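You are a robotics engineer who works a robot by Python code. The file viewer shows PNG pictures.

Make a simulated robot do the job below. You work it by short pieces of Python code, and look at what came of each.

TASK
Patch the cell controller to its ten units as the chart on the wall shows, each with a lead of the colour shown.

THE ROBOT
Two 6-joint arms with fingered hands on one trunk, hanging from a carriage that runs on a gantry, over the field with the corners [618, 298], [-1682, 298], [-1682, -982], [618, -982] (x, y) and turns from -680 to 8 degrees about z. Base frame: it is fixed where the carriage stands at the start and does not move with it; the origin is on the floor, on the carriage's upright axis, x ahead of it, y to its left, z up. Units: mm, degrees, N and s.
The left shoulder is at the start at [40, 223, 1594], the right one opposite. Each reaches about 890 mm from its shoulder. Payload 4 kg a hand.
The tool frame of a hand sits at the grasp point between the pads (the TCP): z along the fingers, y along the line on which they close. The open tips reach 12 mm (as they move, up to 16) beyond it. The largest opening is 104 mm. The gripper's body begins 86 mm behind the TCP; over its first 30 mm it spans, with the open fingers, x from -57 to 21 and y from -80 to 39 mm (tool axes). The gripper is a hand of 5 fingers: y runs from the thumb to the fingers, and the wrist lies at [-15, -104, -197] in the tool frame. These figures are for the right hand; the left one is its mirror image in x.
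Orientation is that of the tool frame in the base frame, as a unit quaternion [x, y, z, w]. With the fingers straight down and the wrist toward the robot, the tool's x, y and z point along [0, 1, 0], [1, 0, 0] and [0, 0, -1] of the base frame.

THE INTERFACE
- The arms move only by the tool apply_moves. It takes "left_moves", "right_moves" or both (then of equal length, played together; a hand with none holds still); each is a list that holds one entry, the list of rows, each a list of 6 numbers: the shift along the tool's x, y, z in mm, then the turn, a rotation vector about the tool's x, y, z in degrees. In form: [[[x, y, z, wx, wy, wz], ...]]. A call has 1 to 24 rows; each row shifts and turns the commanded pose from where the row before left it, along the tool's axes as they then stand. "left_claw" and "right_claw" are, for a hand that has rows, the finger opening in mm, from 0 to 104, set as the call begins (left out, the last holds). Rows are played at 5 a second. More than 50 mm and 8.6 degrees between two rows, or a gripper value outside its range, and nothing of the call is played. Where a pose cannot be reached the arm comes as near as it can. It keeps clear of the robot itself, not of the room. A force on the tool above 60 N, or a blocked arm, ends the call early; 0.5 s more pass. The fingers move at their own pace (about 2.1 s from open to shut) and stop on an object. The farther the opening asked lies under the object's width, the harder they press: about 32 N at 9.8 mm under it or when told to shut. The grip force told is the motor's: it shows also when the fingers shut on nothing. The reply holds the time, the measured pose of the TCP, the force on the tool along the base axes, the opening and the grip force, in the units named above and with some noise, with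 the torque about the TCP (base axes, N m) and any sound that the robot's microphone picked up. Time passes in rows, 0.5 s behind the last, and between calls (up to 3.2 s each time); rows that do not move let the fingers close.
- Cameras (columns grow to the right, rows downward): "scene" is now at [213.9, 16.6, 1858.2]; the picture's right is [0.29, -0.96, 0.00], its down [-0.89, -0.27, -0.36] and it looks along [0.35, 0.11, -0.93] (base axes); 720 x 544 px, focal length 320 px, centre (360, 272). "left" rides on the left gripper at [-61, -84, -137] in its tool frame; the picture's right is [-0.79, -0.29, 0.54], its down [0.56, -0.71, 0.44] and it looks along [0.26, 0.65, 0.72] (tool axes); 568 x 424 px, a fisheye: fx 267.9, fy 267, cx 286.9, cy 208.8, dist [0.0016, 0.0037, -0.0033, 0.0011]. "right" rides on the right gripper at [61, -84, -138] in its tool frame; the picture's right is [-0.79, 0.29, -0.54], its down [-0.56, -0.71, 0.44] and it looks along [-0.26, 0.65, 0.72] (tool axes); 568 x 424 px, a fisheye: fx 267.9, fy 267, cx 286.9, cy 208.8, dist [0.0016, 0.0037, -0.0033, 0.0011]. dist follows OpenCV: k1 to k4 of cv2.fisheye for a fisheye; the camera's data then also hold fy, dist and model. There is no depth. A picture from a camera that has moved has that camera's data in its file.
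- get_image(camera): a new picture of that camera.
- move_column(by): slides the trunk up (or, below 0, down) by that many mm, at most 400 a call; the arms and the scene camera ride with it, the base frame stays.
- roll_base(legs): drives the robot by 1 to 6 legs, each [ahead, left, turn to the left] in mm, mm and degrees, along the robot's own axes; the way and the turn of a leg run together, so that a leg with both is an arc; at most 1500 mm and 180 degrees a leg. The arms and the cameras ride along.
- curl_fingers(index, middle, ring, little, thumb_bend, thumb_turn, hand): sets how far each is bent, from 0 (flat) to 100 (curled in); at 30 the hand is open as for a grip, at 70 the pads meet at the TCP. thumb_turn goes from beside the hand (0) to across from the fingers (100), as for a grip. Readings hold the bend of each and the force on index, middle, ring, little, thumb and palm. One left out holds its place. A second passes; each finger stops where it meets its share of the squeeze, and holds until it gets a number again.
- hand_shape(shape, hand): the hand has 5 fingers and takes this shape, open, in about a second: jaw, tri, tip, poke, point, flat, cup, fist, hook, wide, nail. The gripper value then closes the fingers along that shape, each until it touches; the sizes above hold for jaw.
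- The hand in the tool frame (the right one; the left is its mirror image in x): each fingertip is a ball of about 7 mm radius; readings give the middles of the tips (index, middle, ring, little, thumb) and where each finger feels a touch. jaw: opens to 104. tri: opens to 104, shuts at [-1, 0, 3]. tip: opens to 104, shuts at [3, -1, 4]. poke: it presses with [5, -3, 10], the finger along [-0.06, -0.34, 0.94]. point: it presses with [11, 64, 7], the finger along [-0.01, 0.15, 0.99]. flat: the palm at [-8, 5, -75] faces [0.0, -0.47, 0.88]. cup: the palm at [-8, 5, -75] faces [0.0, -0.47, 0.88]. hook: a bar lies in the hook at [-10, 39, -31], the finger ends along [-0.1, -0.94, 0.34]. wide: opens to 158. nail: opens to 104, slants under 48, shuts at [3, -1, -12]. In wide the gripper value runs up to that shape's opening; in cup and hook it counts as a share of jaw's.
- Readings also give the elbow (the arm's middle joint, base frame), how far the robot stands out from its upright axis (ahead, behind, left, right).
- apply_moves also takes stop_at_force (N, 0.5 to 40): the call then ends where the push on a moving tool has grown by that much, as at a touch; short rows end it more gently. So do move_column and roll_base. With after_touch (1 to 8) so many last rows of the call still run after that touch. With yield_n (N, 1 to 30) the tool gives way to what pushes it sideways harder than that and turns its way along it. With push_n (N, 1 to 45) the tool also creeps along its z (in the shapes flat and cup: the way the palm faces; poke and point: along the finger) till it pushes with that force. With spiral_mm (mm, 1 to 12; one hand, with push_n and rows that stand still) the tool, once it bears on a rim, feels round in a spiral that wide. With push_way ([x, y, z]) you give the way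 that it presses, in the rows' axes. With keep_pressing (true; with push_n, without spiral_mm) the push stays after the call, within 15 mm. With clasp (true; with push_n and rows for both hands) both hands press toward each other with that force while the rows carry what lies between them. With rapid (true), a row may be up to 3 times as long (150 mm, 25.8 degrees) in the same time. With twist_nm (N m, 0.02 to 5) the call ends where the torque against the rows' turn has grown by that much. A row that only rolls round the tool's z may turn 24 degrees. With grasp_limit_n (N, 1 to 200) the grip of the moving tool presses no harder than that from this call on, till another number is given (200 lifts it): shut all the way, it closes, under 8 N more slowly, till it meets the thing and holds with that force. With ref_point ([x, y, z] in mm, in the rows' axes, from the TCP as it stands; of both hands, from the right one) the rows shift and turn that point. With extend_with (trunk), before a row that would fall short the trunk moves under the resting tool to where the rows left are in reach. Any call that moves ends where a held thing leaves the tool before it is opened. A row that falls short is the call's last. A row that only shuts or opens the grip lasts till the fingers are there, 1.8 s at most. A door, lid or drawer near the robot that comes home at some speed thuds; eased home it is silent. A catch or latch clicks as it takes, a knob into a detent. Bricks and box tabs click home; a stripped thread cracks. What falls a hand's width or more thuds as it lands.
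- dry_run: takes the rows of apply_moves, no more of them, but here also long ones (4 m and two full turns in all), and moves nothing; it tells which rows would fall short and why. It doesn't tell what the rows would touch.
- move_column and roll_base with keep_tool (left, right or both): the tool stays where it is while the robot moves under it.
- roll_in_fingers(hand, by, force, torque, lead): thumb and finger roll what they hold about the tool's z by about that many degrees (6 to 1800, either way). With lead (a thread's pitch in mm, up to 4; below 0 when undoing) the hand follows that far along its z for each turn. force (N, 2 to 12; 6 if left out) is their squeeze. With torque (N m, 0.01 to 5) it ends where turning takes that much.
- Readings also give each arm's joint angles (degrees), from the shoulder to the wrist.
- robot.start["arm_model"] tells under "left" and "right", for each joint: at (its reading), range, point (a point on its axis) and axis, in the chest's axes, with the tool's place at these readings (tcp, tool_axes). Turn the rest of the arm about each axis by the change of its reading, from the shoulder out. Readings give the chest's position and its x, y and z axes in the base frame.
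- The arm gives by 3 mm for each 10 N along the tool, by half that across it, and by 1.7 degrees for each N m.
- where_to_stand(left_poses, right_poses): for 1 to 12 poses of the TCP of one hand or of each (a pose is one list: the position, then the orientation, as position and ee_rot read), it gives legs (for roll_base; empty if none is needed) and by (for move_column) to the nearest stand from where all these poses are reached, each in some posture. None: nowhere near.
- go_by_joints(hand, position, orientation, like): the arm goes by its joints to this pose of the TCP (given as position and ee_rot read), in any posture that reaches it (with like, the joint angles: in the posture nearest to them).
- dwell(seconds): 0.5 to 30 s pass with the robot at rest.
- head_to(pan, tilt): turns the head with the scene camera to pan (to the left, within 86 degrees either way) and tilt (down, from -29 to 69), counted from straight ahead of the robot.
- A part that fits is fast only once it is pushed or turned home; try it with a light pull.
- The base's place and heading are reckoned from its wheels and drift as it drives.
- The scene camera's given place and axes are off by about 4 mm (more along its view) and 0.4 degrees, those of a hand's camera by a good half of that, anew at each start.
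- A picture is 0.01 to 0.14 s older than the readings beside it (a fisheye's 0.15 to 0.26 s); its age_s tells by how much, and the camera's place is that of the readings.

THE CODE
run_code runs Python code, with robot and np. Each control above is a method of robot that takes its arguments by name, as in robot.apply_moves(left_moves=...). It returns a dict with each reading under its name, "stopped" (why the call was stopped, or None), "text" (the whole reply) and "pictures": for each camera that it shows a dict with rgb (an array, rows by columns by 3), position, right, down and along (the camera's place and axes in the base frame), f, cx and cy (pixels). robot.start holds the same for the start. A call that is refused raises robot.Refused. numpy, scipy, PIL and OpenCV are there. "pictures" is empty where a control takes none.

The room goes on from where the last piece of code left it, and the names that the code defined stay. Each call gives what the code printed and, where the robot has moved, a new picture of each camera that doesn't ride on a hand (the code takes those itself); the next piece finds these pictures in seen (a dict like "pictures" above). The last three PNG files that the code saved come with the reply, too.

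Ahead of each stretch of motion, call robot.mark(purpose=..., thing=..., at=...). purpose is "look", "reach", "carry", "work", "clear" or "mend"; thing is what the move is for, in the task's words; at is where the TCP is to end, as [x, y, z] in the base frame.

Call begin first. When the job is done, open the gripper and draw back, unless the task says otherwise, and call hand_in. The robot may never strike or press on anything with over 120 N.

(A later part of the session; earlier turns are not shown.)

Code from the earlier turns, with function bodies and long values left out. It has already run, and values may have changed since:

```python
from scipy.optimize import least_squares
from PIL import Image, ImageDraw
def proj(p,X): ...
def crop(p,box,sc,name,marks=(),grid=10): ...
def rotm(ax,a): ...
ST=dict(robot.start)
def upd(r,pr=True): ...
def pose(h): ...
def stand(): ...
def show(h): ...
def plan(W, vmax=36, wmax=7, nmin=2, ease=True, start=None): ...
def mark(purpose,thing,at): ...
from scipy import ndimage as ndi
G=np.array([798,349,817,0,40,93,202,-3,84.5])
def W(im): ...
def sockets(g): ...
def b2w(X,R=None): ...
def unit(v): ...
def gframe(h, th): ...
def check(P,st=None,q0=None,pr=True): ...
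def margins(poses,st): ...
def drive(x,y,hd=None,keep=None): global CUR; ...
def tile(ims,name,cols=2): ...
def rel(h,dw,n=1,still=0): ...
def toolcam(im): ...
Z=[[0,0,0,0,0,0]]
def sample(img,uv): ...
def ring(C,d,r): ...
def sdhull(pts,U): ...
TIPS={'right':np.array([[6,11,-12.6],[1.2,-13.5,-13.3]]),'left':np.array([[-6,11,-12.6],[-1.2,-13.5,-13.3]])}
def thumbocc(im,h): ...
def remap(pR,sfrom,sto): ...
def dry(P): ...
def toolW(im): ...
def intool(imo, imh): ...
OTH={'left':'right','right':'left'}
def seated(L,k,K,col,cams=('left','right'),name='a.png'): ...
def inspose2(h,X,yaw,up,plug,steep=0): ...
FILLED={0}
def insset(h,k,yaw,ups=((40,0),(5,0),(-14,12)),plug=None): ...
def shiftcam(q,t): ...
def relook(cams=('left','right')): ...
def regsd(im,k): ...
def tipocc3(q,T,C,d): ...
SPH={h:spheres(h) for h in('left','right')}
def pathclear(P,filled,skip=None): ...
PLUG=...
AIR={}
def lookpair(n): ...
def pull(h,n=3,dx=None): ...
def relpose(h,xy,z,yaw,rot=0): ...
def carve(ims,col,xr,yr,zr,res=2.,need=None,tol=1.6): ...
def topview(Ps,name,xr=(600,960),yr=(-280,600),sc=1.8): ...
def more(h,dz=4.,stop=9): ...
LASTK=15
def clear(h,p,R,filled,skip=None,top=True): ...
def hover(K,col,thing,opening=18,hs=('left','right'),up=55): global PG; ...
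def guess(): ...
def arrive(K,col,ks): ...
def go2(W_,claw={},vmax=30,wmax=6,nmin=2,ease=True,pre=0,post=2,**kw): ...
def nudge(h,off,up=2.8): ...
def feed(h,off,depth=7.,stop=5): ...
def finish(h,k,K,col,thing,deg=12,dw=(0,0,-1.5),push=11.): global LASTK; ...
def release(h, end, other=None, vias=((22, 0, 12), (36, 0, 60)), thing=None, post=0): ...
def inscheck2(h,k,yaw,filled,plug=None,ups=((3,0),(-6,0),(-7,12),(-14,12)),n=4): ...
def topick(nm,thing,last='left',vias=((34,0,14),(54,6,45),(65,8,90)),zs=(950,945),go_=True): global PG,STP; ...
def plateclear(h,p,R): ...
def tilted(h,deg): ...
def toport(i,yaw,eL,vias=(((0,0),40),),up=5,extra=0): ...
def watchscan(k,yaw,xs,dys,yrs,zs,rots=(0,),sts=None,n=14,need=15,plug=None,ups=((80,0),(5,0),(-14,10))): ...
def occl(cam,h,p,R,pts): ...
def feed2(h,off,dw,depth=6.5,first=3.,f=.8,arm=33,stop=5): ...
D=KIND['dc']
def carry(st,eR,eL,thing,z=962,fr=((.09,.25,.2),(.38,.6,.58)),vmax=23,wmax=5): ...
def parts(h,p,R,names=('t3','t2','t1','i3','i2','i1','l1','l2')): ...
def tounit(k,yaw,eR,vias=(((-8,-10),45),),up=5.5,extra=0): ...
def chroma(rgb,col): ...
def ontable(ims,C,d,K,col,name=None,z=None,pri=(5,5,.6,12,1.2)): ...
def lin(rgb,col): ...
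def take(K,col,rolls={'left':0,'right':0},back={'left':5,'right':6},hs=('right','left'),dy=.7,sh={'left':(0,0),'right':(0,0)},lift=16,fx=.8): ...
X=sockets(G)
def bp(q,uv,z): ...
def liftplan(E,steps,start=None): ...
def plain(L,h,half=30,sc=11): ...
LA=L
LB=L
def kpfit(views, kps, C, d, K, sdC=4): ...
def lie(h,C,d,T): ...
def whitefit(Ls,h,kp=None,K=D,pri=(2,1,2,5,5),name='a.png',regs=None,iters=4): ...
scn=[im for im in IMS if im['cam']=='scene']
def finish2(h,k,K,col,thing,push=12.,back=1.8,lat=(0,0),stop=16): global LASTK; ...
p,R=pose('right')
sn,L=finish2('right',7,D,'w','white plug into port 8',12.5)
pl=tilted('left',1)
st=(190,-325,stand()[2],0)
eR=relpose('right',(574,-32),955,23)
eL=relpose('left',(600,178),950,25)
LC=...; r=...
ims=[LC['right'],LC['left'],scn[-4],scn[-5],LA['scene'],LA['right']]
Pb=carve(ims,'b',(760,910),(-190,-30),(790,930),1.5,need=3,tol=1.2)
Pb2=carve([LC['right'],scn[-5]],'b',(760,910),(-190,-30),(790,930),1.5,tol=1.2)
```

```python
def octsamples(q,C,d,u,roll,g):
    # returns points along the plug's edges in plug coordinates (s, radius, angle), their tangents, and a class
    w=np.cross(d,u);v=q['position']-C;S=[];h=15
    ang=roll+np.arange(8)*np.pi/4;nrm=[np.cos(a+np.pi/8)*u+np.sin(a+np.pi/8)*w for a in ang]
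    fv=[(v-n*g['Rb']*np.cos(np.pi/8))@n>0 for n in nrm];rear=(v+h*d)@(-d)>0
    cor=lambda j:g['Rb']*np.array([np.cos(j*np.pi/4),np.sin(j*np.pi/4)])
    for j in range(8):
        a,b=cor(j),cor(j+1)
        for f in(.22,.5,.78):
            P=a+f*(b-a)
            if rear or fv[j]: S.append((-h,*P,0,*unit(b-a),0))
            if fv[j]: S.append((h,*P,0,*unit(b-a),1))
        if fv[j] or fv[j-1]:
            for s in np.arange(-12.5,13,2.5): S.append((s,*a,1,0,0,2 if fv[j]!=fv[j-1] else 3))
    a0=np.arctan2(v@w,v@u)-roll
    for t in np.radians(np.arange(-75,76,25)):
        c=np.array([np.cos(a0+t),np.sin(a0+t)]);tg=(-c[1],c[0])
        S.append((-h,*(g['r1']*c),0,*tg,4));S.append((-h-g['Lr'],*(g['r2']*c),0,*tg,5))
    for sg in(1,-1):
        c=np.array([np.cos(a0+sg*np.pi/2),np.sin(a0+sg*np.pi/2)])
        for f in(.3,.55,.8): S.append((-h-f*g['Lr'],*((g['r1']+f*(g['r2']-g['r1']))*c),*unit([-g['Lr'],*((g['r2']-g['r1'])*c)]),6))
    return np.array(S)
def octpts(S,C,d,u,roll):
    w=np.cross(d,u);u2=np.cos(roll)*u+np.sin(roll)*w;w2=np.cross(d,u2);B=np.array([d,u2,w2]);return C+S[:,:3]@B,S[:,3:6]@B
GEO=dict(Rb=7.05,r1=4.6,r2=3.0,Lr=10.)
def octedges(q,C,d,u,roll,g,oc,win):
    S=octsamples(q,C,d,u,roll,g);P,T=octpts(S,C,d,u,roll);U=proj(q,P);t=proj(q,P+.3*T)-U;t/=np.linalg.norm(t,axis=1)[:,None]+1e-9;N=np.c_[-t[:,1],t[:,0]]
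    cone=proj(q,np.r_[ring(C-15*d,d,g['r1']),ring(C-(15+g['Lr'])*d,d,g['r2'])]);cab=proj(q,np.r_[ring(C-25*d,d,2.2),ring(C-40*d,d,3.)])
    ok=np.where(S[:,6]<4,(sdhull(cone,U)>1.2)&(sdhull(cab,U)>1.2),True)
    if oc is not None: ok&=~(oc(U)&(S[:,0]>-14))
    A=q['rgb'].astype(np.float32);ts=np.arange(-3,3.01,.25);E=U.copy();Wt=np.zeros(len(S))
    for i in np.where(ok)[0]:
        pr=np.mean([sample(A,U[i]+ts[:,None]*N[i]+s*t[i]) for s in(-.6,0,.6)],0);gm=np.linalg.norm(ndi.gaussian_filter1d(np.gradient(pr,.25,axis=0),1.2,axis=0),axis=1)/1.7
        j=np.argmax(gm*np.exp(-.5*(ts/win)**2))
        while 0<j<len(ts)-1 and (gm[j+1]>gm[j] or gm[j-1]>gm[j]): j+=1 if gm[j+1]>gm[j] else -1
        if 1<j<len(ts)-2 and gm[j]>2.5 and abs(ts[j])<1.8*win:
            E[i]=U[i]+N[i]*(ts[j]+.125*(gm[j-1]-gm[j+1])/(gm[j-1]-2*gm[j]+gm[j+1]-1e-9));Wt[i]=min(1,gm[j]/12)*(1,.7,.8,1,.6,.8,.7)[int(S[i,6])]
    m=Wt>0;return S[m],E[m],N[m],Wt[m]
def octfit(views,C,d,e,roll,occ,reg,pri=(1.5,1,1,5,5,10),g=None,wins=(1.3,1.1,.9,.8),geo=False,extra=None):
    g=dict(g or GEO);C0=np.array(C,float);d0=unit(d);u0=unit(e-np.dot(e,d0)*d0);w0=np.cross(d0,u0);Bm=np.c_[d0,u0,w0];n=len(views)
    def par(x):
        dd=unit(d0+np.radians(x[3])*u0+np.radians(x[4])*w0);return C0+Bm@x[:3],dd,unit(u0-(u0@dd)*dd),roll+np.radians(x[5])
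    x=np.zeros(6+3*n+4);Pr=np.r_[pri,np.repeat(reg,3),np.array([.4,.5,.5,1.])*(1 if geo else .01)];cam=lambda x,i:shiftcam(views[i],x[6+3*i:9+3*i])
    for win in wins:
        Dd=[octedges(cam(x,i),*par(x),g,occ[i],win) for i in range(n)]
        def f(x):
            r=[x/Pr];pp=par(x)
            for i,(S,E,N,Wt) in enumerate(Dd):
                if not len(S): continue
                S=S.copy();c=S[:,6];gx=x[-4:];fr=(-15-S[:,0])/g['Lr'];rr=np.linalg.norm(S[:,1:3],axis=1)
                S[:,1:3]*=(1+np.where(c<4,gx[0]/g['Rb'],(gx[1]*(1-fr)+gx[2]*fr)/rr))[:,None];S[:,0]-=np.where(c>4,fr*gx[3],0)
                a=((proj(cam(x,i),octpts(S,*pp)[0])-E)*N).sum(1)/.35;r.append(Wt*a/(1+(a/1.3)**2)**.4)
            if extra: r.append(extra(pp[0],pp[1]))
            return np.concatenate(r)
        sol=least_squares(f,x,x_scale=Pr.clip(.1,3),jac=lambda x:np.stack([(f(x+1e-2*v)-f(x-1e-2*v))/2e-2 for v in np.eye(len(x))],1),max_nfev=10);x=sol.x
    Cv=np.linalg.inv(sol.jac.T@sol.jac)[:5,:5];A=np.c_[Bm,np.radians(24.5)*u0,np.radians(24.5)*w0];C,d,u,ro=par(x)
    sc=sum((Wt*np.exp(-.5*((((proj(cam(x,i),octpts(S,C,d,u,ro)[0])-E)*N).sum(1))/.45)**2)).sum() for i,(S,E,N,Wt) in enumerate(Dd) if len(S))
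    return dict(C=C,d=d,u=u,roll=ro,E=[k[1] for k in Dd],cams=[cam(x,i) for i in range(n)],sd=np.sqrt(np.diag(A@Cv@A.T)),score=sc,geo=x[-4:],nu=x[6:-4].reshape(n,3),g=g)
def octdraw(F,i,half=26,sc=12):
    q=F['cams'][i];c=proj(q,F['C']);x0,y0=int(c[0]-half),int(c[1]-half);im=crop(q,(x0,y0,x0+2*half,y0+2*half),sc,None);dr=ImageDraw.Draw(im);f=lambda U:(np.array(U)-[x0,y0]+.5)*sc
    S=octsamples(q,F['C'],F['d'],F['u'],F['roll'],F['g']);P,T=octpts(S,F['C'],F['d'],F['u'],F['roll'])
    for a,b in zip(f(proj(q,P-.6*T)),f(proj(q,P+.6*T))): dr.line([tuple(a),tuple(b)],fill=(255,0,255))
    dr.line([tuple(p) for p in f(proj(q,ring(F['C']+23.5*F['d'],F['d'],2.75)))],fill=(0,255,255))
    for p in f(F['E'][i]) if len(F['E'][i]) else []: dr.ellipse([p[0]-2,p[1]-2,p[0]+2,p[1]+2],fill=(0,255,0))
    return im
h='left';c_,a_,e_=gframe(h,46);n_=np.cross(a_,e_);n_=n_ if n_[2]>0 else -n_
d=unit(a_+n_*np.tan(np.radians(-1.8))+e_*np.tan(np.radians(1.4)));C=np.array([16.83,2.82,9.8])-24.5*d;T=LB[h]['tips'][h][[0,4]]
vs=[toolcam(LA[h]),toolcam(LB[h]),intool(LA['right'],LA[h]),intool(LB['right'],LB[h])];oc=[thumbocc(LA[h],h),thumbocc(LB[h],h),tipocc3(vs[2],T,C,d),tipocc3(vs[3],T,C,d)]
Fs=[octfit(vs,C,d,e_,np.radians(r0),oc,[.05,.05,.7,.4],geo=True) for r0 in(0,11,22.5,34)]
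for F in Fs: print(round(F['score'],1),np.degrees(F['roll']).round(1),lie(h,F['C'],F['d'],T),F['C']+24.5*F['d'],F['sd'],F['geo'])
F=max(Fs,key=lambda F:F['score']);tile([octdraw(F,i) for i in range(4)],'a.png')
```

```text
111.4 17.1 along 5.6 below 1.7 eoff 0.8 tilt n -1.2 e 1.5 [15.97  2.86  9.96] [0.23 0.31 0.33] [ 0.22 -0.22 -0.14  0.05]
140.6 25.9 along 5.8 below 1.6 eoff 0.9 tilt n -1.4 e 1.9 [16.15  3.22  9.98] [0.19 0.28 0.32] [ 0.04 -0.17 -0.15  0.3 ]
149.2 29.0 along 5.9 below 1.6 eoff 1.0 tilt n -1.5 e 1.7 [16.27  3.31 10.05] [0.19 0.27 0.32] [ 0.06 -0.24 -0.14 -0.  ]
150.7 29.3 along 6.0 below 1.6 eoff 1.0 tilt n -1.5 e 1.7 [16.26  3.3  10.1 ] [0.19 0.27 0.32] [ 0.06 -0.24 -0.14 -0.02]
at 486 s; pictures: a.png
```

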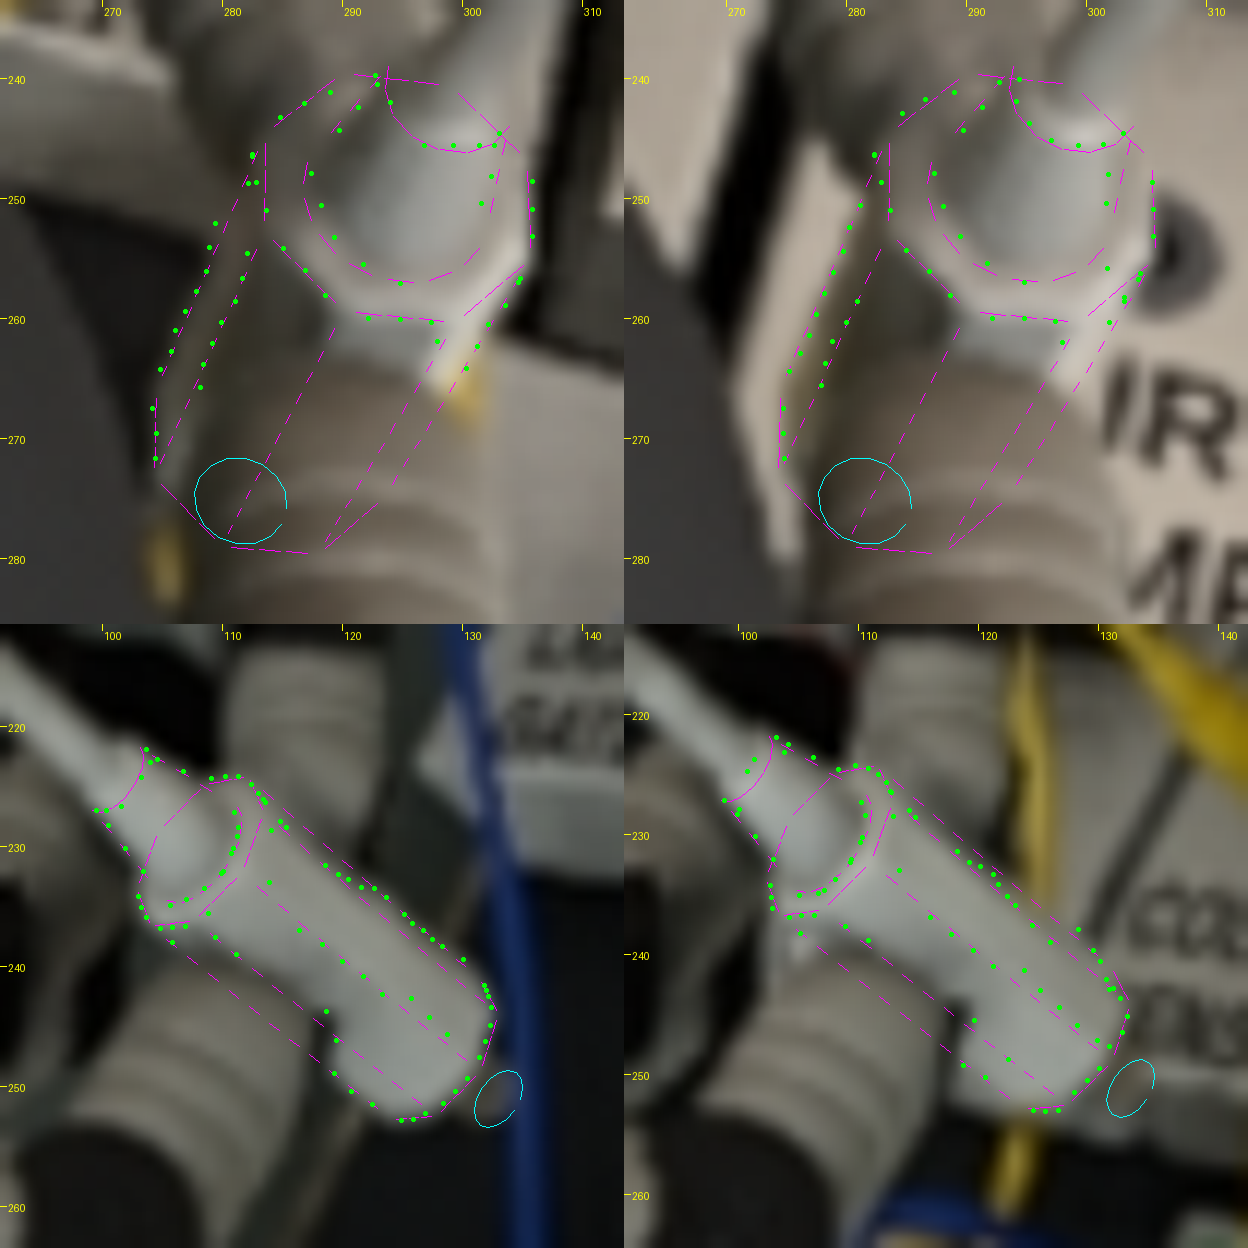

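```python
GEO=dict(Rb=7.1,r1=4.38,r2=2.87,Lr=10.)
OCT={'left':(F['C'],F['d'],F['roll'])}
def omeas(L,h,k,name='a.png',pivots=(-5,0,5),rolls=(-7,0,7),pri=(.7,.7,.8,3,6,8),other=True,keep=True,rego=None):
    o=OTH[h];p,R=toolW(L[h]);C,d,ro=OCT[h];c,a,e=gframe(h,46);T=L[h]['tips'][h][[0,4]];m=T.mean(0);pv=C+((m-C)@d)*d
    vo=intool(L[o],L[h]);oc=[thumbocc(L[h],h),tipocc3(vo,T,C,d)];vs=[W(L[h]),W(L[o])];rg=[regsd(L[h],k),rego or regsd(L[o],k)];n=2 if other else 1;Fs=[]
    for pa in pivots:
        M=rotm(e,np.radians(pa));C1=pv+M@(C-pv);d1=M@d
        for r0 in rolls:
            F=octfit(vs[:n],p+R@C1,R@d1,R@e,ro+np.radians(r0),oc[:n],rg[:n],pri=pri,wins=(1.3,.9));Fs.append(F)
    Fs.sort(key=lambda F:-F['score']);B=Fs[0]
    F=octfit(vs[:n],B['C'],B['d'],R@e,B['roll'],oc[:n],rg[:n],pri=pri,wins=(1.,.8))
    Xs=sockets(G)[k];tip=F['C']+24.5*F['d'];Ct=R.T@(F['C']-F['nu'][0]-p);dt=R.T@F['d']
    print(h,'tip-socket',tip-Xs,'sd',F['sd'],'lean',np.degrees(F['d'][:2]),'|',lie(h,Ct,dt,T),'roll %.0f score %.0f'%(np.degrees(F['roll']),F['score']))
    print('   by the last lie',p+R@(C+24.5*d)-Xs,'| runners-up',[(round(f['score']),np.round(f['C']+24.5*f['d']-Xs,1).tolist()) for f in Fs[:4]])
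    if keep: OCT[h]=(Ct,dt,F['roll']);PLUG[h]=(Ct+24.5*dt,dt);AIR[h]=PLUG[h];AIR[h+'im']=L[h]
    I=[octdraw(F,i) for i in range(n)]
    if n>1:
        q=F['cams'][1];c0=proj(q,F['C']);s=(proj(q,Xs)-[int(c0[0]-26),int(c0[1]-26)]+.5)*12;ImageDraw.Draw(I[1]).ellipse([s[0]-4,s[1]-4,s[0]+4,s[1]+4],outline=(255,255,0))
    if name: tile(I,name)
    return tip-Xs,F['d']
off,dw=omeas(LC,'left',18,other=False,keep=False,name='b.png')
off,dw=omeas(LC,'left',18,rego=.7)
```

```text
left tip-socket [-96.47 -17.47  97.84] sd [0.64 0.31 0.59] lean [0.08 3.84] | along 6.8 below 2.0 eoff 1.0 tilt n -3.2 e 1.4 roll 28 score 33
   by the last lie [-96.39 -18.25  98.62] | runners-up [(32, [-96.9, -17.5, 98.2]), (31, [-96.8, -17.5, 98.3]), (31, [-96.6, -17.6, 98.4]), (31, [-96.7, -17.5, 98.3])]
left tip-socket [-96.49 -17.42  98.86] sd [0.42 0.31 0.47] lean [0.81 3.93] | along 5.8 below 1.7 eoff 0.6 tilt n -3.0 e 2.1 roll 25 score 75
   by the last lie [-96.39 -18.25  98.62] | runners-up [(75, [-96.5, -17.5, 98.8]), (75, [-96.4, -17.4, 98.7]), (75, [-96.5, -17.5, 98.8]), (74, [-96.5, -17.5, 98.8])]
at 486 s; pictures: b.png, a.png
```

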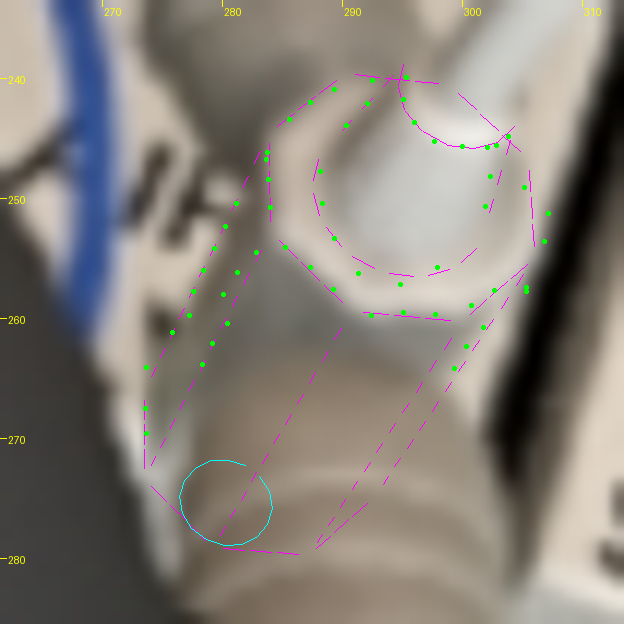

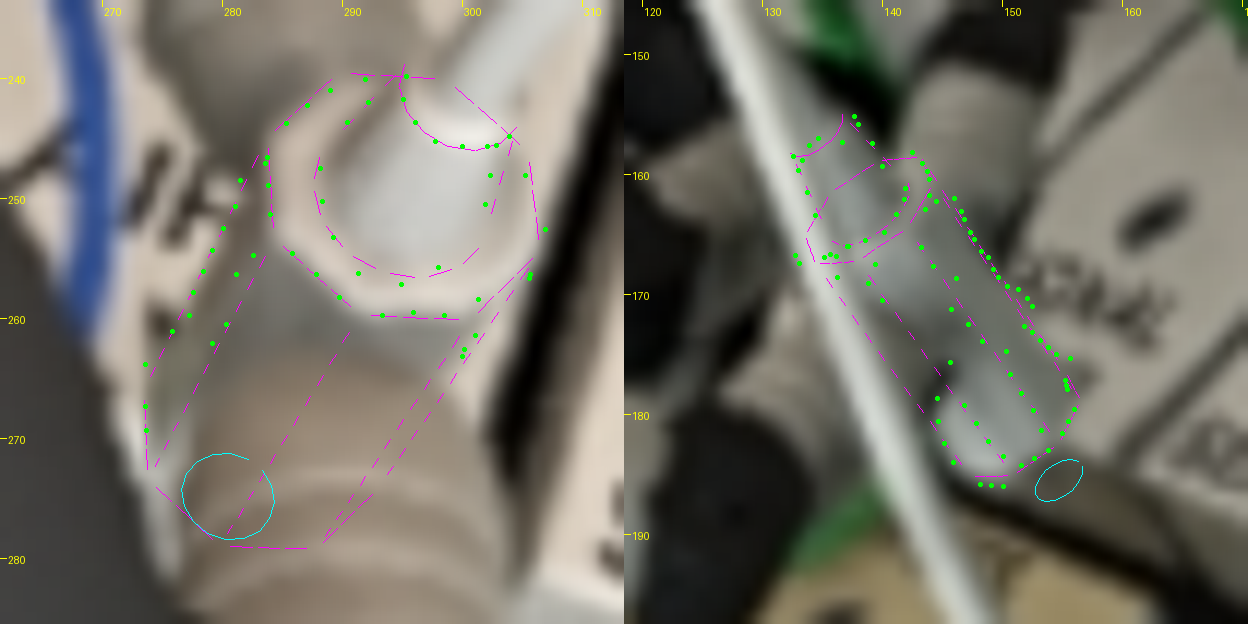

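```python
pl=tilted('left',1);X=sockets(G)
BL=np.array([(887,-47,860),(884,-52,882),(880,-65,897),(874,-78,902),(868,-90,903),(862,-101,896),(857,-110,885),(848,-120,868),(840,-127,850),(828,-129,836),(815,-128,825),(802,-120,813),(790,-110,805)],float)
def cabdist(h,p,R,Pts):
    P_,Rr,N=SPH[h];pw,Rw=b2w(p,R);Pw=P_@Rw.T+pw;Dm=np.linalg.norm(Pw[:,None]-Pts[None],axis=2)-Rr[:,None];i,j=np.unravel_index(Dm.argmin(),Dm.shape)
    return round(float(Dm[i,j]),0),N[i],Pts[j].tolist(),np.round(unit(Pts[j]-Pw[i]),1).tolist()
for yaw0,oy in((38,-78),(30,-78)):
    WL=[inspose2('left',X[18]+[-52,-62,0],32,72,pl),inspose2('left',X[18]+[-16,oy,0],yaw0,24,pl),inspose2('left',X[18]+[-12,-38,0],42,16,pl),inspose2('left',X[18],44,6,pl)]
    P=plan({'left':WL},20,5);check(P)
    for p,R in zip(*P['left']): print(np.round(b2w(p+R@TIPS['left'].mean(0))),clear('left',p,R,FILLED)[0],cabdist('left',p,R,BL))
```

```text
chk left rows 13 err 0.0 margin -1.3 dq 8 minq6 29 [ 28.26  -6.86  48.95 -20.95 -29.06  86.25]
[ 788. -147.  949.] ('ctrl', (119.1, 'l1')) (71.0, 'i1', [868.0, -90.0, 903.0], [0.6, 0.3, -0.8])
[ 794. -154.  947.] ('ctrl', (120.1, 'l1')) (67.0, 'i1', [862.0, -101.0, 896.0], [0.4, 0.2, -0.9])
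[ 805. -167.  943.] ('orn18', (112.3, 'i2')) (63.0, 'i1', [862.0, -101.0, 896.0], [0.3, 0.4, -0.8])
[ 818. -179.  935.] ('orn18', (99.5, 'i2')) (59.0, 'i1', [862.0, -101.0, 896.0], [0.2, 0.6, -0.8])
[ 830. -189.  926.] ('card', (85.4, 't2')) (51.0, 'l1', [857.0, -110.0, 885.0], [0.8, 0.4, -0.5])
[ 842. -196.  915.] ('orn18', (71.5, 'i1')) (39.0, 'l1', [848.0, -120.0, 868.0], [0.6, 0.4, -0.7])
[ 855. -202.  897.] ('orn18', (51.8, 'i1')) (25.0, 'l1', [848.0, -120.0, 868.0], [0.6, 0.5, -0.7])
[ 866. -207.  881.] ('orn18', (35.7, 'i1')) (13.0, 'l1', [848.0, -120.0, 868.0], [0.6, 0.5, -0.6])
[ 871. -206.  873.] ('orn18', (27.6, 'i1')) (7.0, 'l1', [848.0, -120.0, 868.0], [0.8, 0.4, -0.5])
[ 872. -186.  870.] ('orn18', (20.2, 'i1')) (-0.0, 'l1', [840.0, -127.0, 850.0], [-0.2, 0.7, -0.7])
[ 874. -165.  866.] ('orn18', (15.7, 'i2')) (-5.0, 'm1', [862.0, -101.0, 896.0], [0.6, 0.1, 0.8])
[ 879. -147.  862.] ('orn18', (10.6, 'i2')) (-10.0, 'p1', [868.0, -90.0, 903.0], [0.4, 0.1, -0.9])
[ 884. -135.  858.] ('orn18', (6.7, 'i2')) (-10.0, 'p1', [874.0, -78.0, 902.0], [0.9, 0.1, -0.5])
[ 886. -130.  857.] ('orn18', (6.4, 'i2')) (-10.0, 'p1', [874.0, -78.0, 902.0], [0.4, -0.9, -0.1])
 chk left rows 14 err 0.0 margin -1.4 dq 11 minq6 29 [ 28.26  -6.86  48.95 -20.95 -29.06  86.25]
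[ 788. -147.  949.] ('ctrl', (119.1, 'l1')) (71.0, 'i1', [868.0, -90.0, 903.0], [0.6, 0.3, -0.8])
[ 794. -154.  947.] ('ctrl', (120.1, 'l1')) (68.0, 'i1', [862.0, -101.0, 896.0], [0.4, 0.2, -0.9])
[ 804. -166.  943.] ('orn18', (113.4, 'i2')) (63.0, 'i1', [862.0, -101.0, 896.0], [0.3, 0.4, -0.8])
[ 816. -178.  936.] ('orn18', (101.2, 'i2')) (59.0, 'i1', [862.0, -101.0, 896.0], [0.2, 0.6, -0.8])
[ 828. -187.  928.] ('card', (87.6, 't2')) (53.0, 'l1', [857.0, -110.0, 885.0], [0.8, 0.3, -0.5])
[ 839. -194.  918.] ('orn18', (75.4, 'i1')) (42.0, 'l1', [848.0, -120.0, 868.0], [0.6, 0.3, -0.7])
[ 852. -201.  902.] ('orn18', (56.5, 'i1')) (26.0, 'l1', [848.0, -120.0, 868.0], [0.5, 0.5, -0.7])
[ 863. -206.  885.] ('orn18', (39.2, 'i1')) (11.0, 'l1', [848.0, -120.0, 868.0], [0.4, 0.6, -0.7])
[ 870. -208.  875.] ('orn19', (29.3, 'i2')) (1.0, 'l1', [848.0, -120.0, 868.0], [0.2, 0.4, -0.9])
[ 872. -199.  871.] ('orn18', (21.8, 'i1')) (-4.0, 'l1', [848.0, -120.0, 868.0], [0.7, 0.4, -0.6])
[ 873. -181.  869.] ('orn18', (18.3, 'i2')) (-3.0, 'l1', [840.0, -127.0, 850.0], [-0.5, -0.0, -0.9])
[ 875. -163.  866.] ('orn18', (15.4, 'i2')) (-5.0, 'm1', [862.0, -101.0, 896.0], [0.5, -0.2, 0.8])
[ 879. -147.  862.] ('orn18', (10.4, 'i2')) (-10.0, 'p1', [868.0, -90.0, 903.0], [0.4, 0.0, -0.9])
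[ 884. -135.  858.] ('orn18', (6.6, 'i2')) (-11.0, 'p1', [874.0, -78.0, 902.0], [0.9, 0.1, -0.5])
[ 886. -130.  857.] ('orn18', (6.4, 'i2')) (-10.0, 'p1', [874.0, -78.0, 902.0], [0.4, -0.9, -0.1])
at 486 s; pictures: none, as the robot has not moved
```

```python
for y1,oy,yaw0,y2 in((22,-66,26,36),(24,-60,30,38),(20,-72,24,34),(24,-55,32,39)):
    WL=[inspose2('left',X[18]+[-50,oy*.78,0],y1,72,pl),inspose2('left',X[18]+[-14,oy,0],yaw0,22,pl),inspose2('left',X[18]+[-10,oy*.45,0],y2,15,pl),inspose2('left',X[18],44,6,pl)]
    P=plan({'left':WL},20,5);print(y1,oy,yaw0,y2);check(P);dry(P);print(margins([('left',*w) for w in WL],stand()))
    for p,R in list(zip(*P['left']))[5:]: print('   ',np.round(b2w(p+R@TIPS['left'].mean(0))),cabdist('left',p,R,BL))
```

```text
22 -66 26 36
 chk left rows 13 err 0.0 margin 3.9 dq 9 minq6 29 [ 28.26  -6.86  48.95 -20.95 -29.06  86.25]
[4.57 5.07 5.86 7.68]
    [ 845. -185.  914.] (23.0, 'l1', [857.0, -110.0, 885.0], [0.8, 0.3, -0.6])
    [ 857. -190.  897.] (7.0, 'l1', [857.0, -110.0, 885.0], [0.8, 0.3, -0.5])
    [ 867. -194.  881.] (-4.0, 'l1', [857.0, -110.0, 885.0], [1.0, -0.2, 0.1])
    [ 873. -195.  872.] (-5.0, 'p3', [857.0, -110.0, 885.0], [0.9, -0.4, -0.2])
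    [ 874. -182.  869.] (-6.0, 'p2', [862.0, -101.0, 896.0], [0.3, 0.9, -0.4])
    [ 876. -162.  866.] (-2.0, 'p2', [862.0, -101.0, 896.0], [0.6, -0.8, -0.0])
    [ 880. -146.  862.] (-10.0, 'p1', [868.0, -90.0, 903.0], [-0.4, -0.3, -0.9])
    [ 884. -135.  858.] (-11.0, 'p1', [874.0, -78.0, 902.0], [0.8, -0.1, -0.6])
    [ 886. -130.  857.] (-10.0, 'p1', [874.0, -78.0, 902.0], [0.4, -0.9, -0.1])
24 -60 30 38
 chk left rows 12 err 0.0 margin 3.8 dq 8 minq6 29 [ 28.26  -6.86  48.95 -20.95 -29.06  86.25]
[4.29 4.24 5.52 7.68]
    [ 848. -181.  909.] (19.0, 'l1', [857.0, -110.0, 885.0], [0.8, 0.2, -0.5])
    [ 861. -186.  892.] (4.0, 'l1', [848.0, -120.0, 868.0], [0.3, 0.5, -0.8])
    [ 870. -189.  877.] (-7.0, 'l1', [848.0, -120.0, 868.0], [-0.5, 0.2, -0.8])
    [ 873. -185.  870.] (-8.0, 'r1', [857.0, -110.0, 885.0], [-0.5, -0.7, -0.5])
    [ 875. -163.  867.] (-4.0, 'm1', [862.0, -101.0, 896.0], [-0.8, -0.4, 0.5])
    [ 879. -146.  863.] (-9.0, 'p1', [868.0, -90.0, 903.0], [-0.1, -0.3, -1.0])
    [ 884. -135.  859.] (-11.0, 'p1', [874.0, -78.0, 902.0], [0.8, -0.1, -0.6])
    [ 886. -130.  857.] (-10.0, 'p1', [874.0, -78.0, 902.0], [0.4, -0.9, -0.1])
20 -72 24 34
 chk left rows 13 err 0.0 margin 4.1 dq 9 minq6 29 [ 28.26  -6.86  48.95 -20.95 -29.06  86.25]
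[4.86 5.21 6.23 7.68]
    [ 845. -190.  913.] (22.0, 'l1', [857.0, -110.0, 885.0], [0.7, 0.3, -0.7])
    [ 858. -196.  895.] (5.0, 'l1', [857.0, -110.0, 885.0], [0.7, 0.4, -0.7])
    [ 868. -200.  879.] (-8.0, 'l1', [857.0, -110.0, 885.0], [0.9, -0.3, -0.0])
    [ 873. -200.  871.] (-9.0, 'p3', [857.0, -110.0, 885.0], [1.0, -0.1, -0.2])
    [ 875. -181.  868.] (-8.0, 'p2', [862.0, -101.0, 896.0], [0.2, 0.9, -0.4])
    [ 876. -160.  865.] (-1.0, 'r3', [848.0, -120.0, 868.0], [0.6, 0.8, -0.2])
    [ 880. -144.  861.] (-9.0, 'p1', [868.0, -90.0, 903.0], [-0.5, -0.5, -0.7])
    [ 884. -134.  858.] (-12.0, 'p1', [874.0, -78.0, 902.0], [0.7, -0.3, -0.6])
    [ 886. -130.  857.] (-10.0, 'p1', [874.0, -78.0, 902.0], [0.4, -0.9, -0.1])
24 -55 32 39
 chk left rows 12 err 0.0 margin 4.0 dq 7 minq6 29 [ 28.26  -6.86  48.95 -20.95 -29.06  86.25]
[4.81 4.06 5.46 7.68]
    [ 848. -177.  910.] (19.0, 'l1', [857.0, -110.0, 885.0], [0.9, 0.3, -0.4])
    [ 860. -181.  893.] (4.0, 'l1', [848.0, -120.0, 868.0], [0.4, 0.2, -0.9])
    [ 869. -184.  878.] (-8.0, 'l1', [848.0, -120.0, 868.0], [0.4, 0.9, -0.3])
    [ 873. -182.  871.] (-7.0, 'r1', [857.0, -110.0, 885.0], [0.1, 0.5, 0.8])
    [ 875. -162.  867.] (-5.0, 'm1', [862.0, -101.0, 896.0], [-0.6, -0.6, 0.5])
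    [ 879. -145.  863.] (-9.0, 'p1', [868.0, -90.0, 903.0], [0.0, -0.4, -0.9])
    [ 883. -134.  859.] (-11.0, 'p1', [874.0, -78.0, 902.0], [0.8, -0.1, -0.6])
    [ 886. -130.  857.] (-10.0, 'p1', [874.0, -78.0, 902.0], [0.4, -0.9, -0.1])
at 486 s; pictures: scene
```

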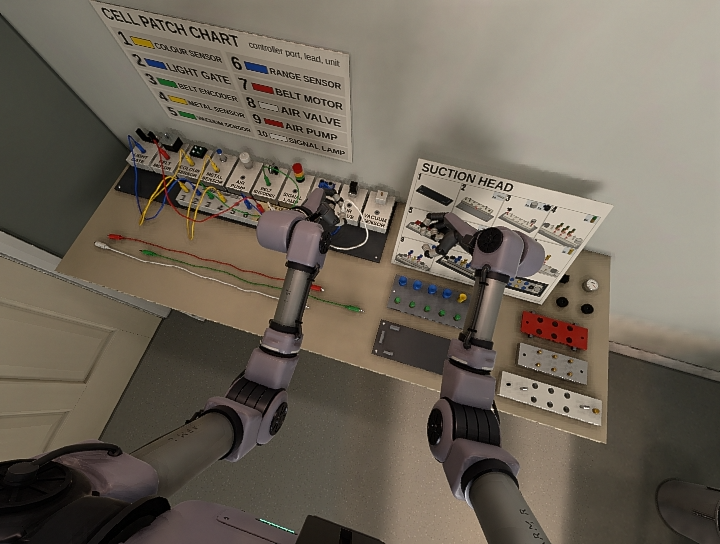

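```python
WL=[inspose2('left',X[18]+[-52,-58,0],28,72,pl),inspose2('left',X[18]+[-16,-73,0],34.5,23,pl),inspose2('left',X[18]+[-11,-35,0],41,15,pl),inspose2('left',X[18],44,6,pl)]
P=plan({'left':WL},18,5);ok=check(P) and dry(P);pathclear(P,FILLED,18)
if ok:
    r=go2({'left':WL},vmax=18,wmax=5);show('left')
    L=relook(('left','right','scene'));off,dw=omeas(L,'left',18,pivots=(-10,-5,0,5))
    tile([crop(L[c]['p'],(0,0,568,424),1.7,None,grid=50) for c in('left','right')],'b.png');crop(L['right']['p'],(80,90,280,260),7,'c.png',grid=20)
```

```text
chk left rows 14 err 0.0 margin 0.9 dq 7 minq6 29 [ 28.26  -6.86  48.95 -20.95 -29.06  86.25]
 clear left ('orn18', (6.4, 'i2'), 14)
 chk left rows 14 err 0.0 margin 0.9 dq 7 minq6 29 [ 28.26  -6.86  48.95 -20.95 -29.06  86.25]
t 489.5 stopped None left joints allow a turn about the tool's z of: [20.0, -60.0]
left p [891.2, -132.5, 845.4] F [0.6, -1.0, 0.1] w 8.9 gf 5.9 ff [5.2, 0.1, 0.1, 0.1, 5.0, 0.0] q [ 28.4  -6.9  48.9 -21.4 -29.3  86.6]
[(2, 6, 0.52, [-0.47, -0.03, -0.12]), (4, 2, 0.47, [0.26, 0.1, -0.02]), (3, 0, 0.77, [-0.0, -0.08, 0.13])]
left tip-socket [-0.81  1.85  6.04] sd [0.48 0.4  0.38] lean [-3.95  3.21] | along 6.8 below 1.6 eoff 0.1 tilt n -6.8 e 1.4 roll 33 score 63
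   by the last lie [1.84 0.14 7.33] | runners-up [(63, [-0.5, 1.7, 6.4]), (63, [-0.4, 1.8, 6.4]), (63, [-0.3, 1.6, 6.6]), (62, [-0.3, 1.9, 7.0])]
at 490 s; pictures: scene, a.png, b.png, c.png
```

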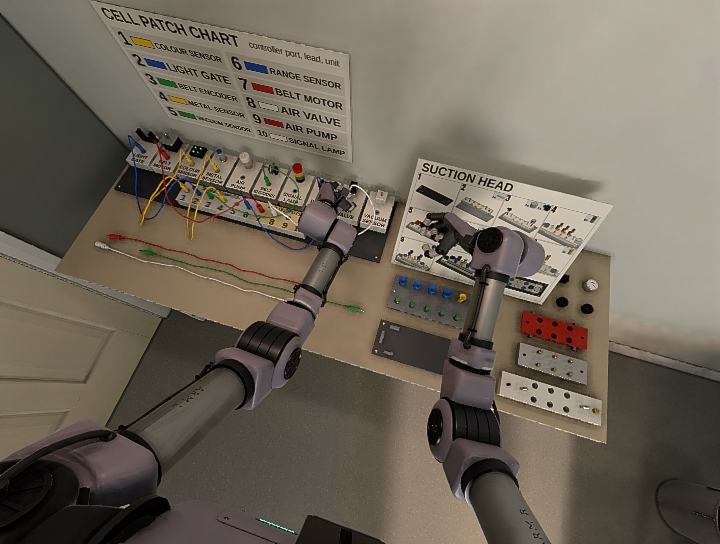

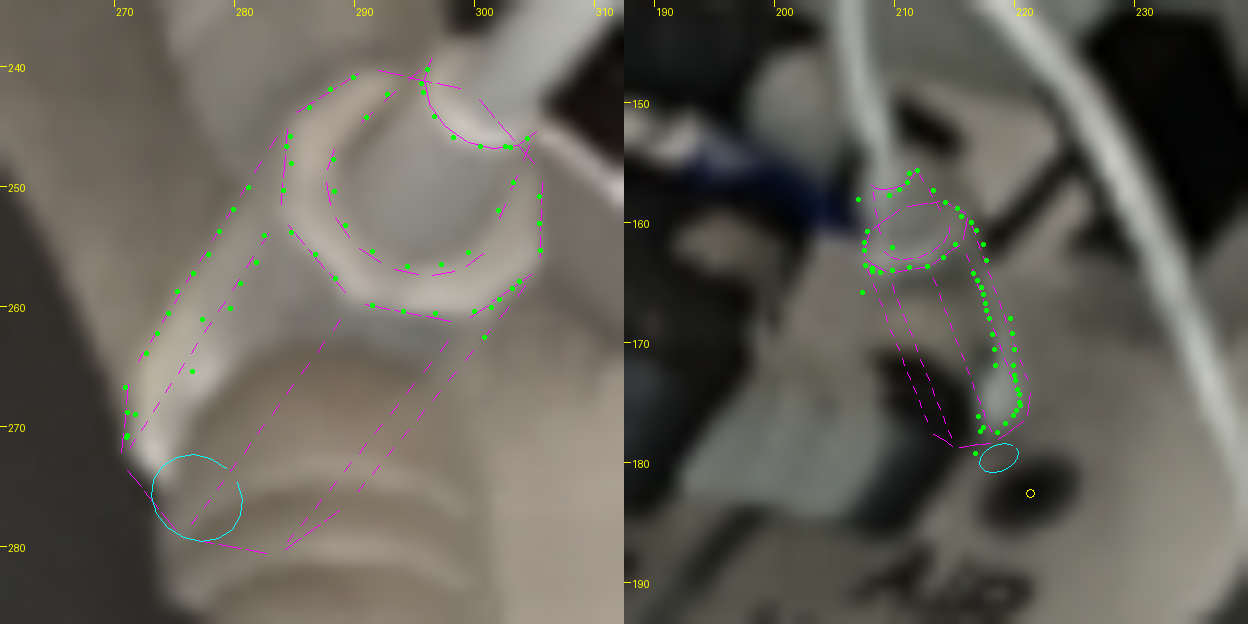

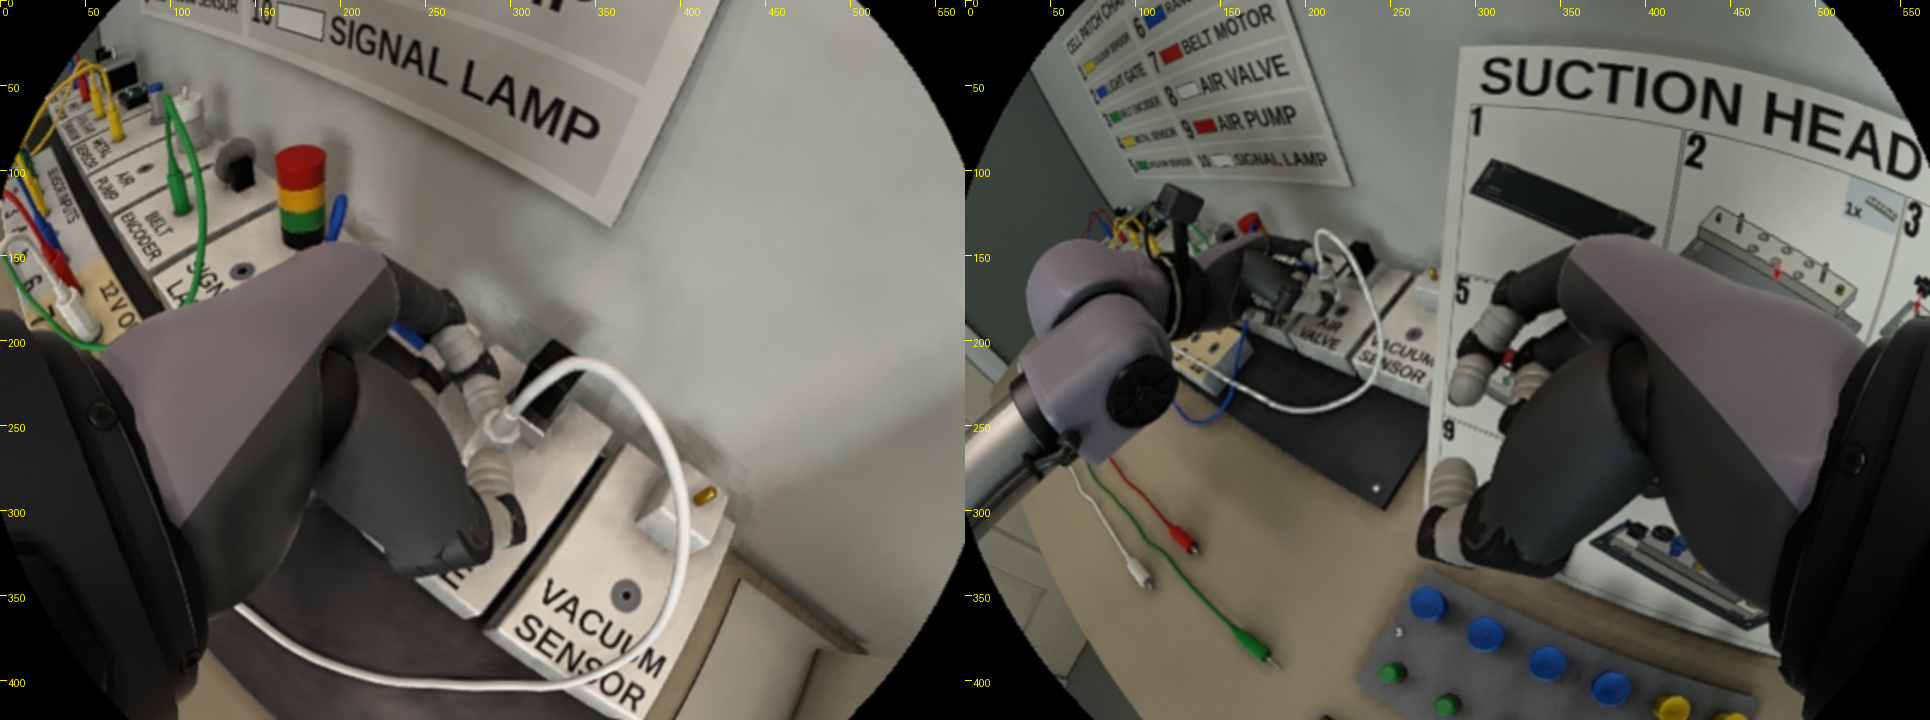

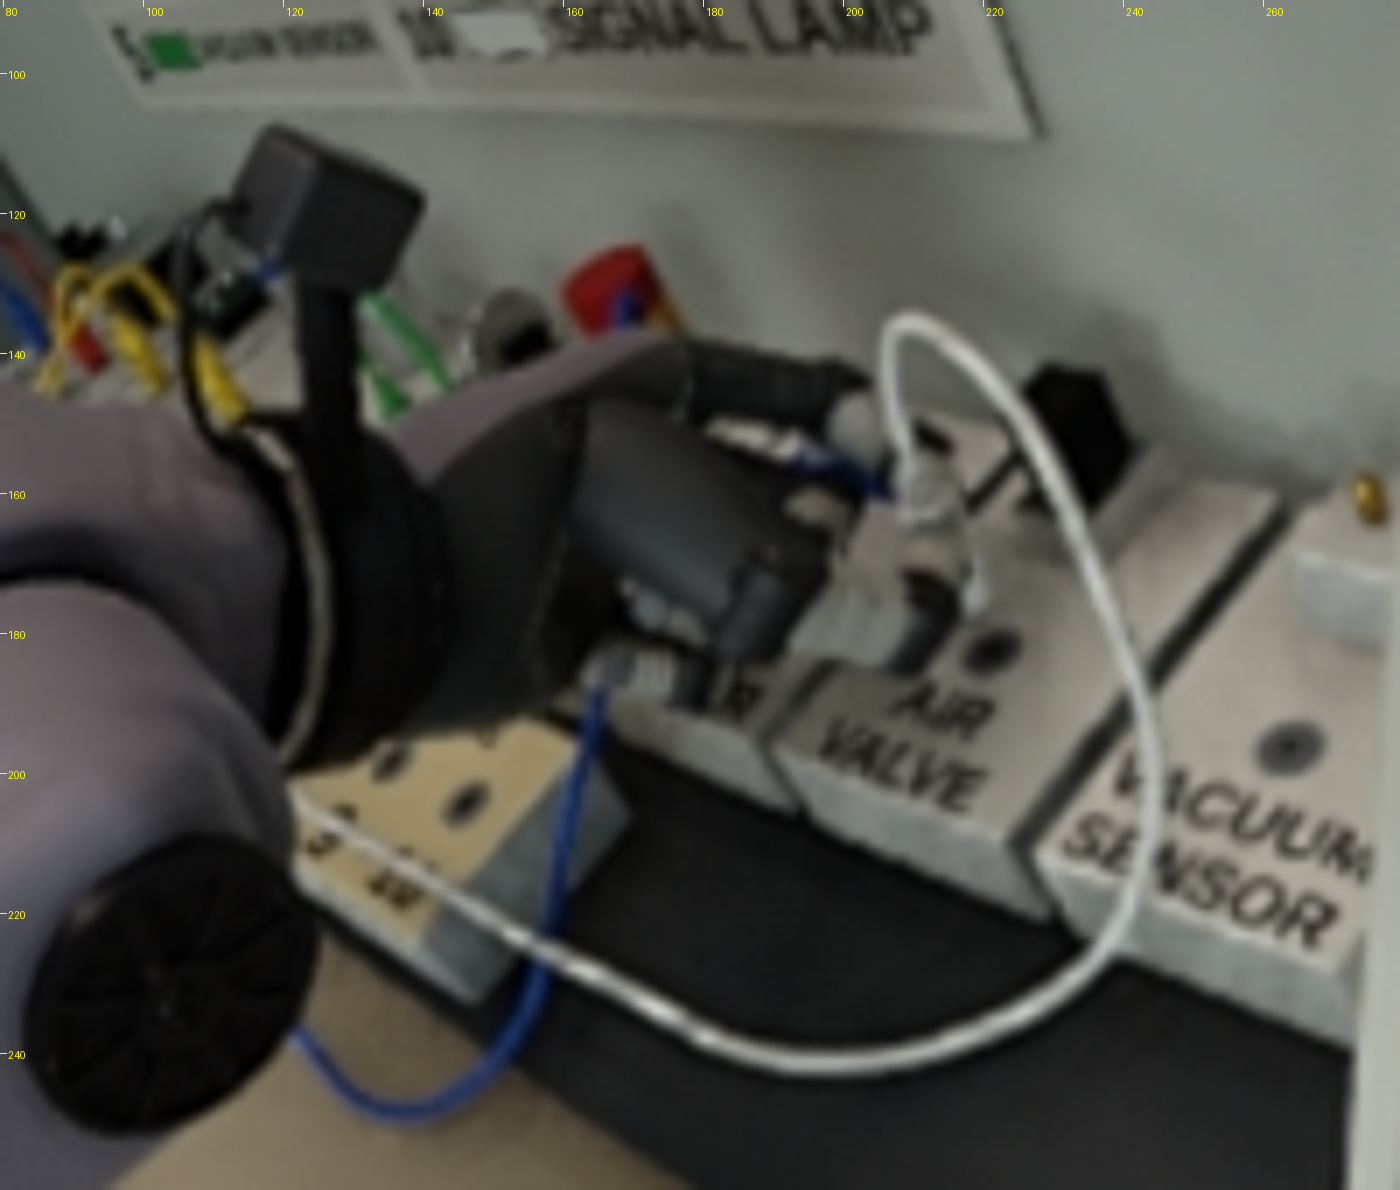

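```python
nudge('left',np.array([-.7,1.8,6.3]),2.6)
L=relook(('left','right'));off,dw=omeas(L,'left',18,pivots=(-3,0,3),rolls=(-4,0,4))
```

```text
t 490.4 stopped None left joints allow a turn about the tool's z of: [20.0, -60.0]
left p [890.7, -135.3, 842.2] F [0.0, -0.4, -0.7] w 8.9 gf 5.7 ff [5.1, 0.1, 0.0, 0.1, 5.1, 0.0] q [ 28.7  -7.   47.5 -22.3 -28.4  87.5]
[(2, 7, 0.4, [-0.1, 0.14, 0.27]), (3, 2, 0.34, [0.3, 0.1, -0.08])]
left tip-socket [ 1.13 -0.02  2.65] sd [0.43 0.33 0.34] lean [-2.74  3.51] | along 6.7 below 1.7 eoff 0.3 tilt n -6.2 e 2.5 roll 32 score 65
   by the last lie [ 0.46 -0.32  2.61] | runners-up [(66, [1.1, -0.0, 2.7]), (66, [0.9, -0.1, 2.6]), (66, [0.9, -0.1, 2.6]), (65, [0.9, -0.1, 2.6])]
at 490 s; pictures: scene, a.png
```

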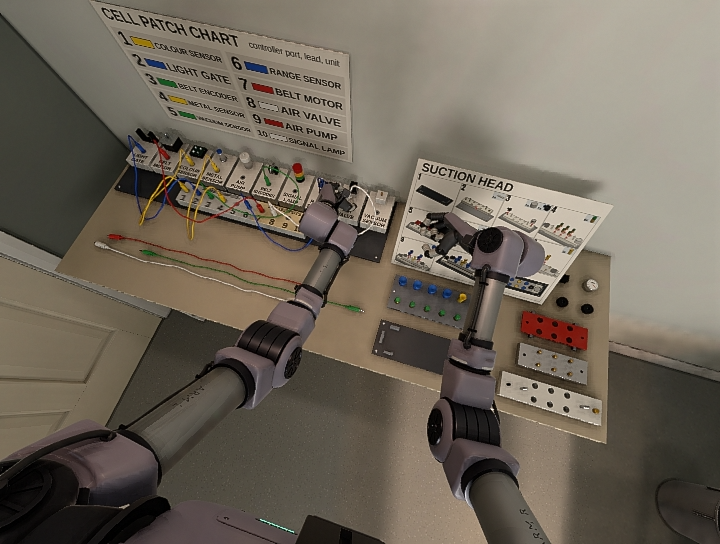

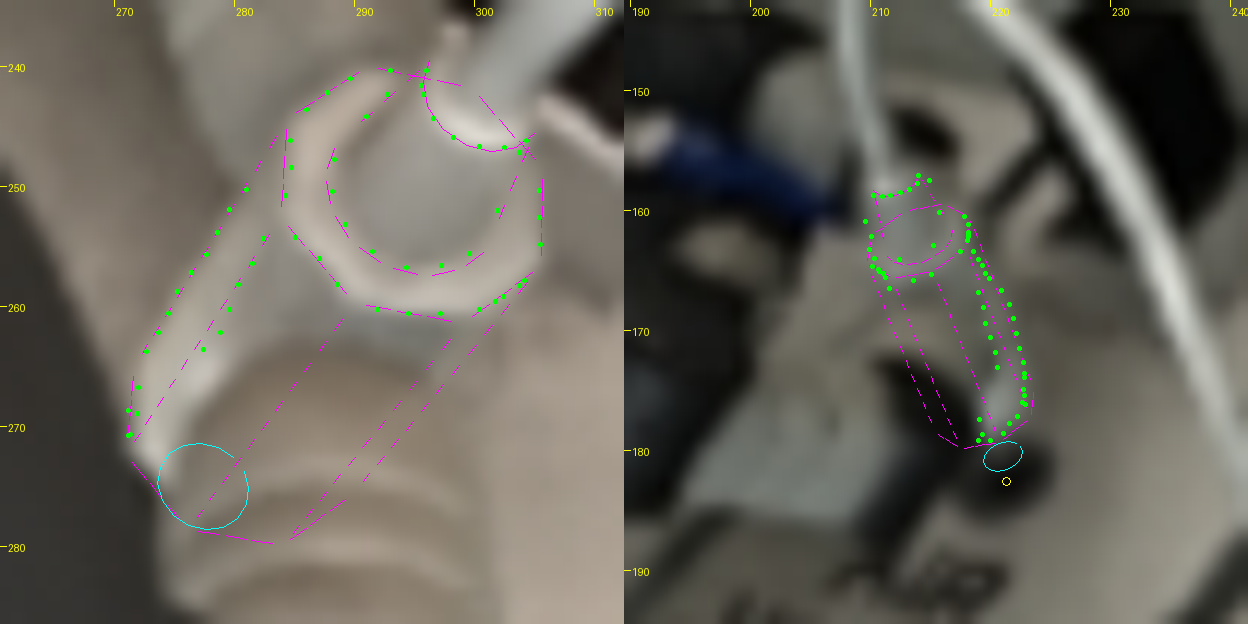

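```python
mark('work','white plug into the air valve',pose('left')[0]+[-1,1,-12])
r=feed2('left',np.array([.75,-.1,2.65]),dw,depth=6.,first=3.,arm=31,f=.7)
L=relook(('left','right'));off,dw=omeas(L,'left',18,pivots=(-3,0,3,6),rolls=(-4,0,4))
```

```text
t 492.3 stopped None left joints allow a turn about the tool's z of: [20.0, -60.0]
left p [888.4, -135.4, 834.3] F [-0.3, -0.1, 4.4] w 8.2 gf 11.7 ff [9.3, 0.0, 0.0, 0.0, 10.1, 0.0] q [ 28.7  -6.7  46.  -23.  -26.8  88.6]
went 7.9 of 8.7
[(2, 6, 0.36, [-0.16, 0.16, 0.15]), (2, 2, 0.34, [0.25, 0.08, -0.03])]
left tip-socket [ 0.1   0.06 -4.37] sd [0.47 0.4  0.42] lean [-2.    1.02] | along 7.0 below 1.5 eoff 1.3 tilt n -4.0 e 1.2 roll 27 score 66
   by the last lie [-0.13  1.05 -4.26] | runners-up [(66, [0.0, 0.0, -4.4]), (66, [0.1, 0.0, -4.4]), (66, [0.2, 0.0, -4.4]), (65, [-0.0, 0.0, -4.4])]
at 492 s; pictures: scene, a.png
```

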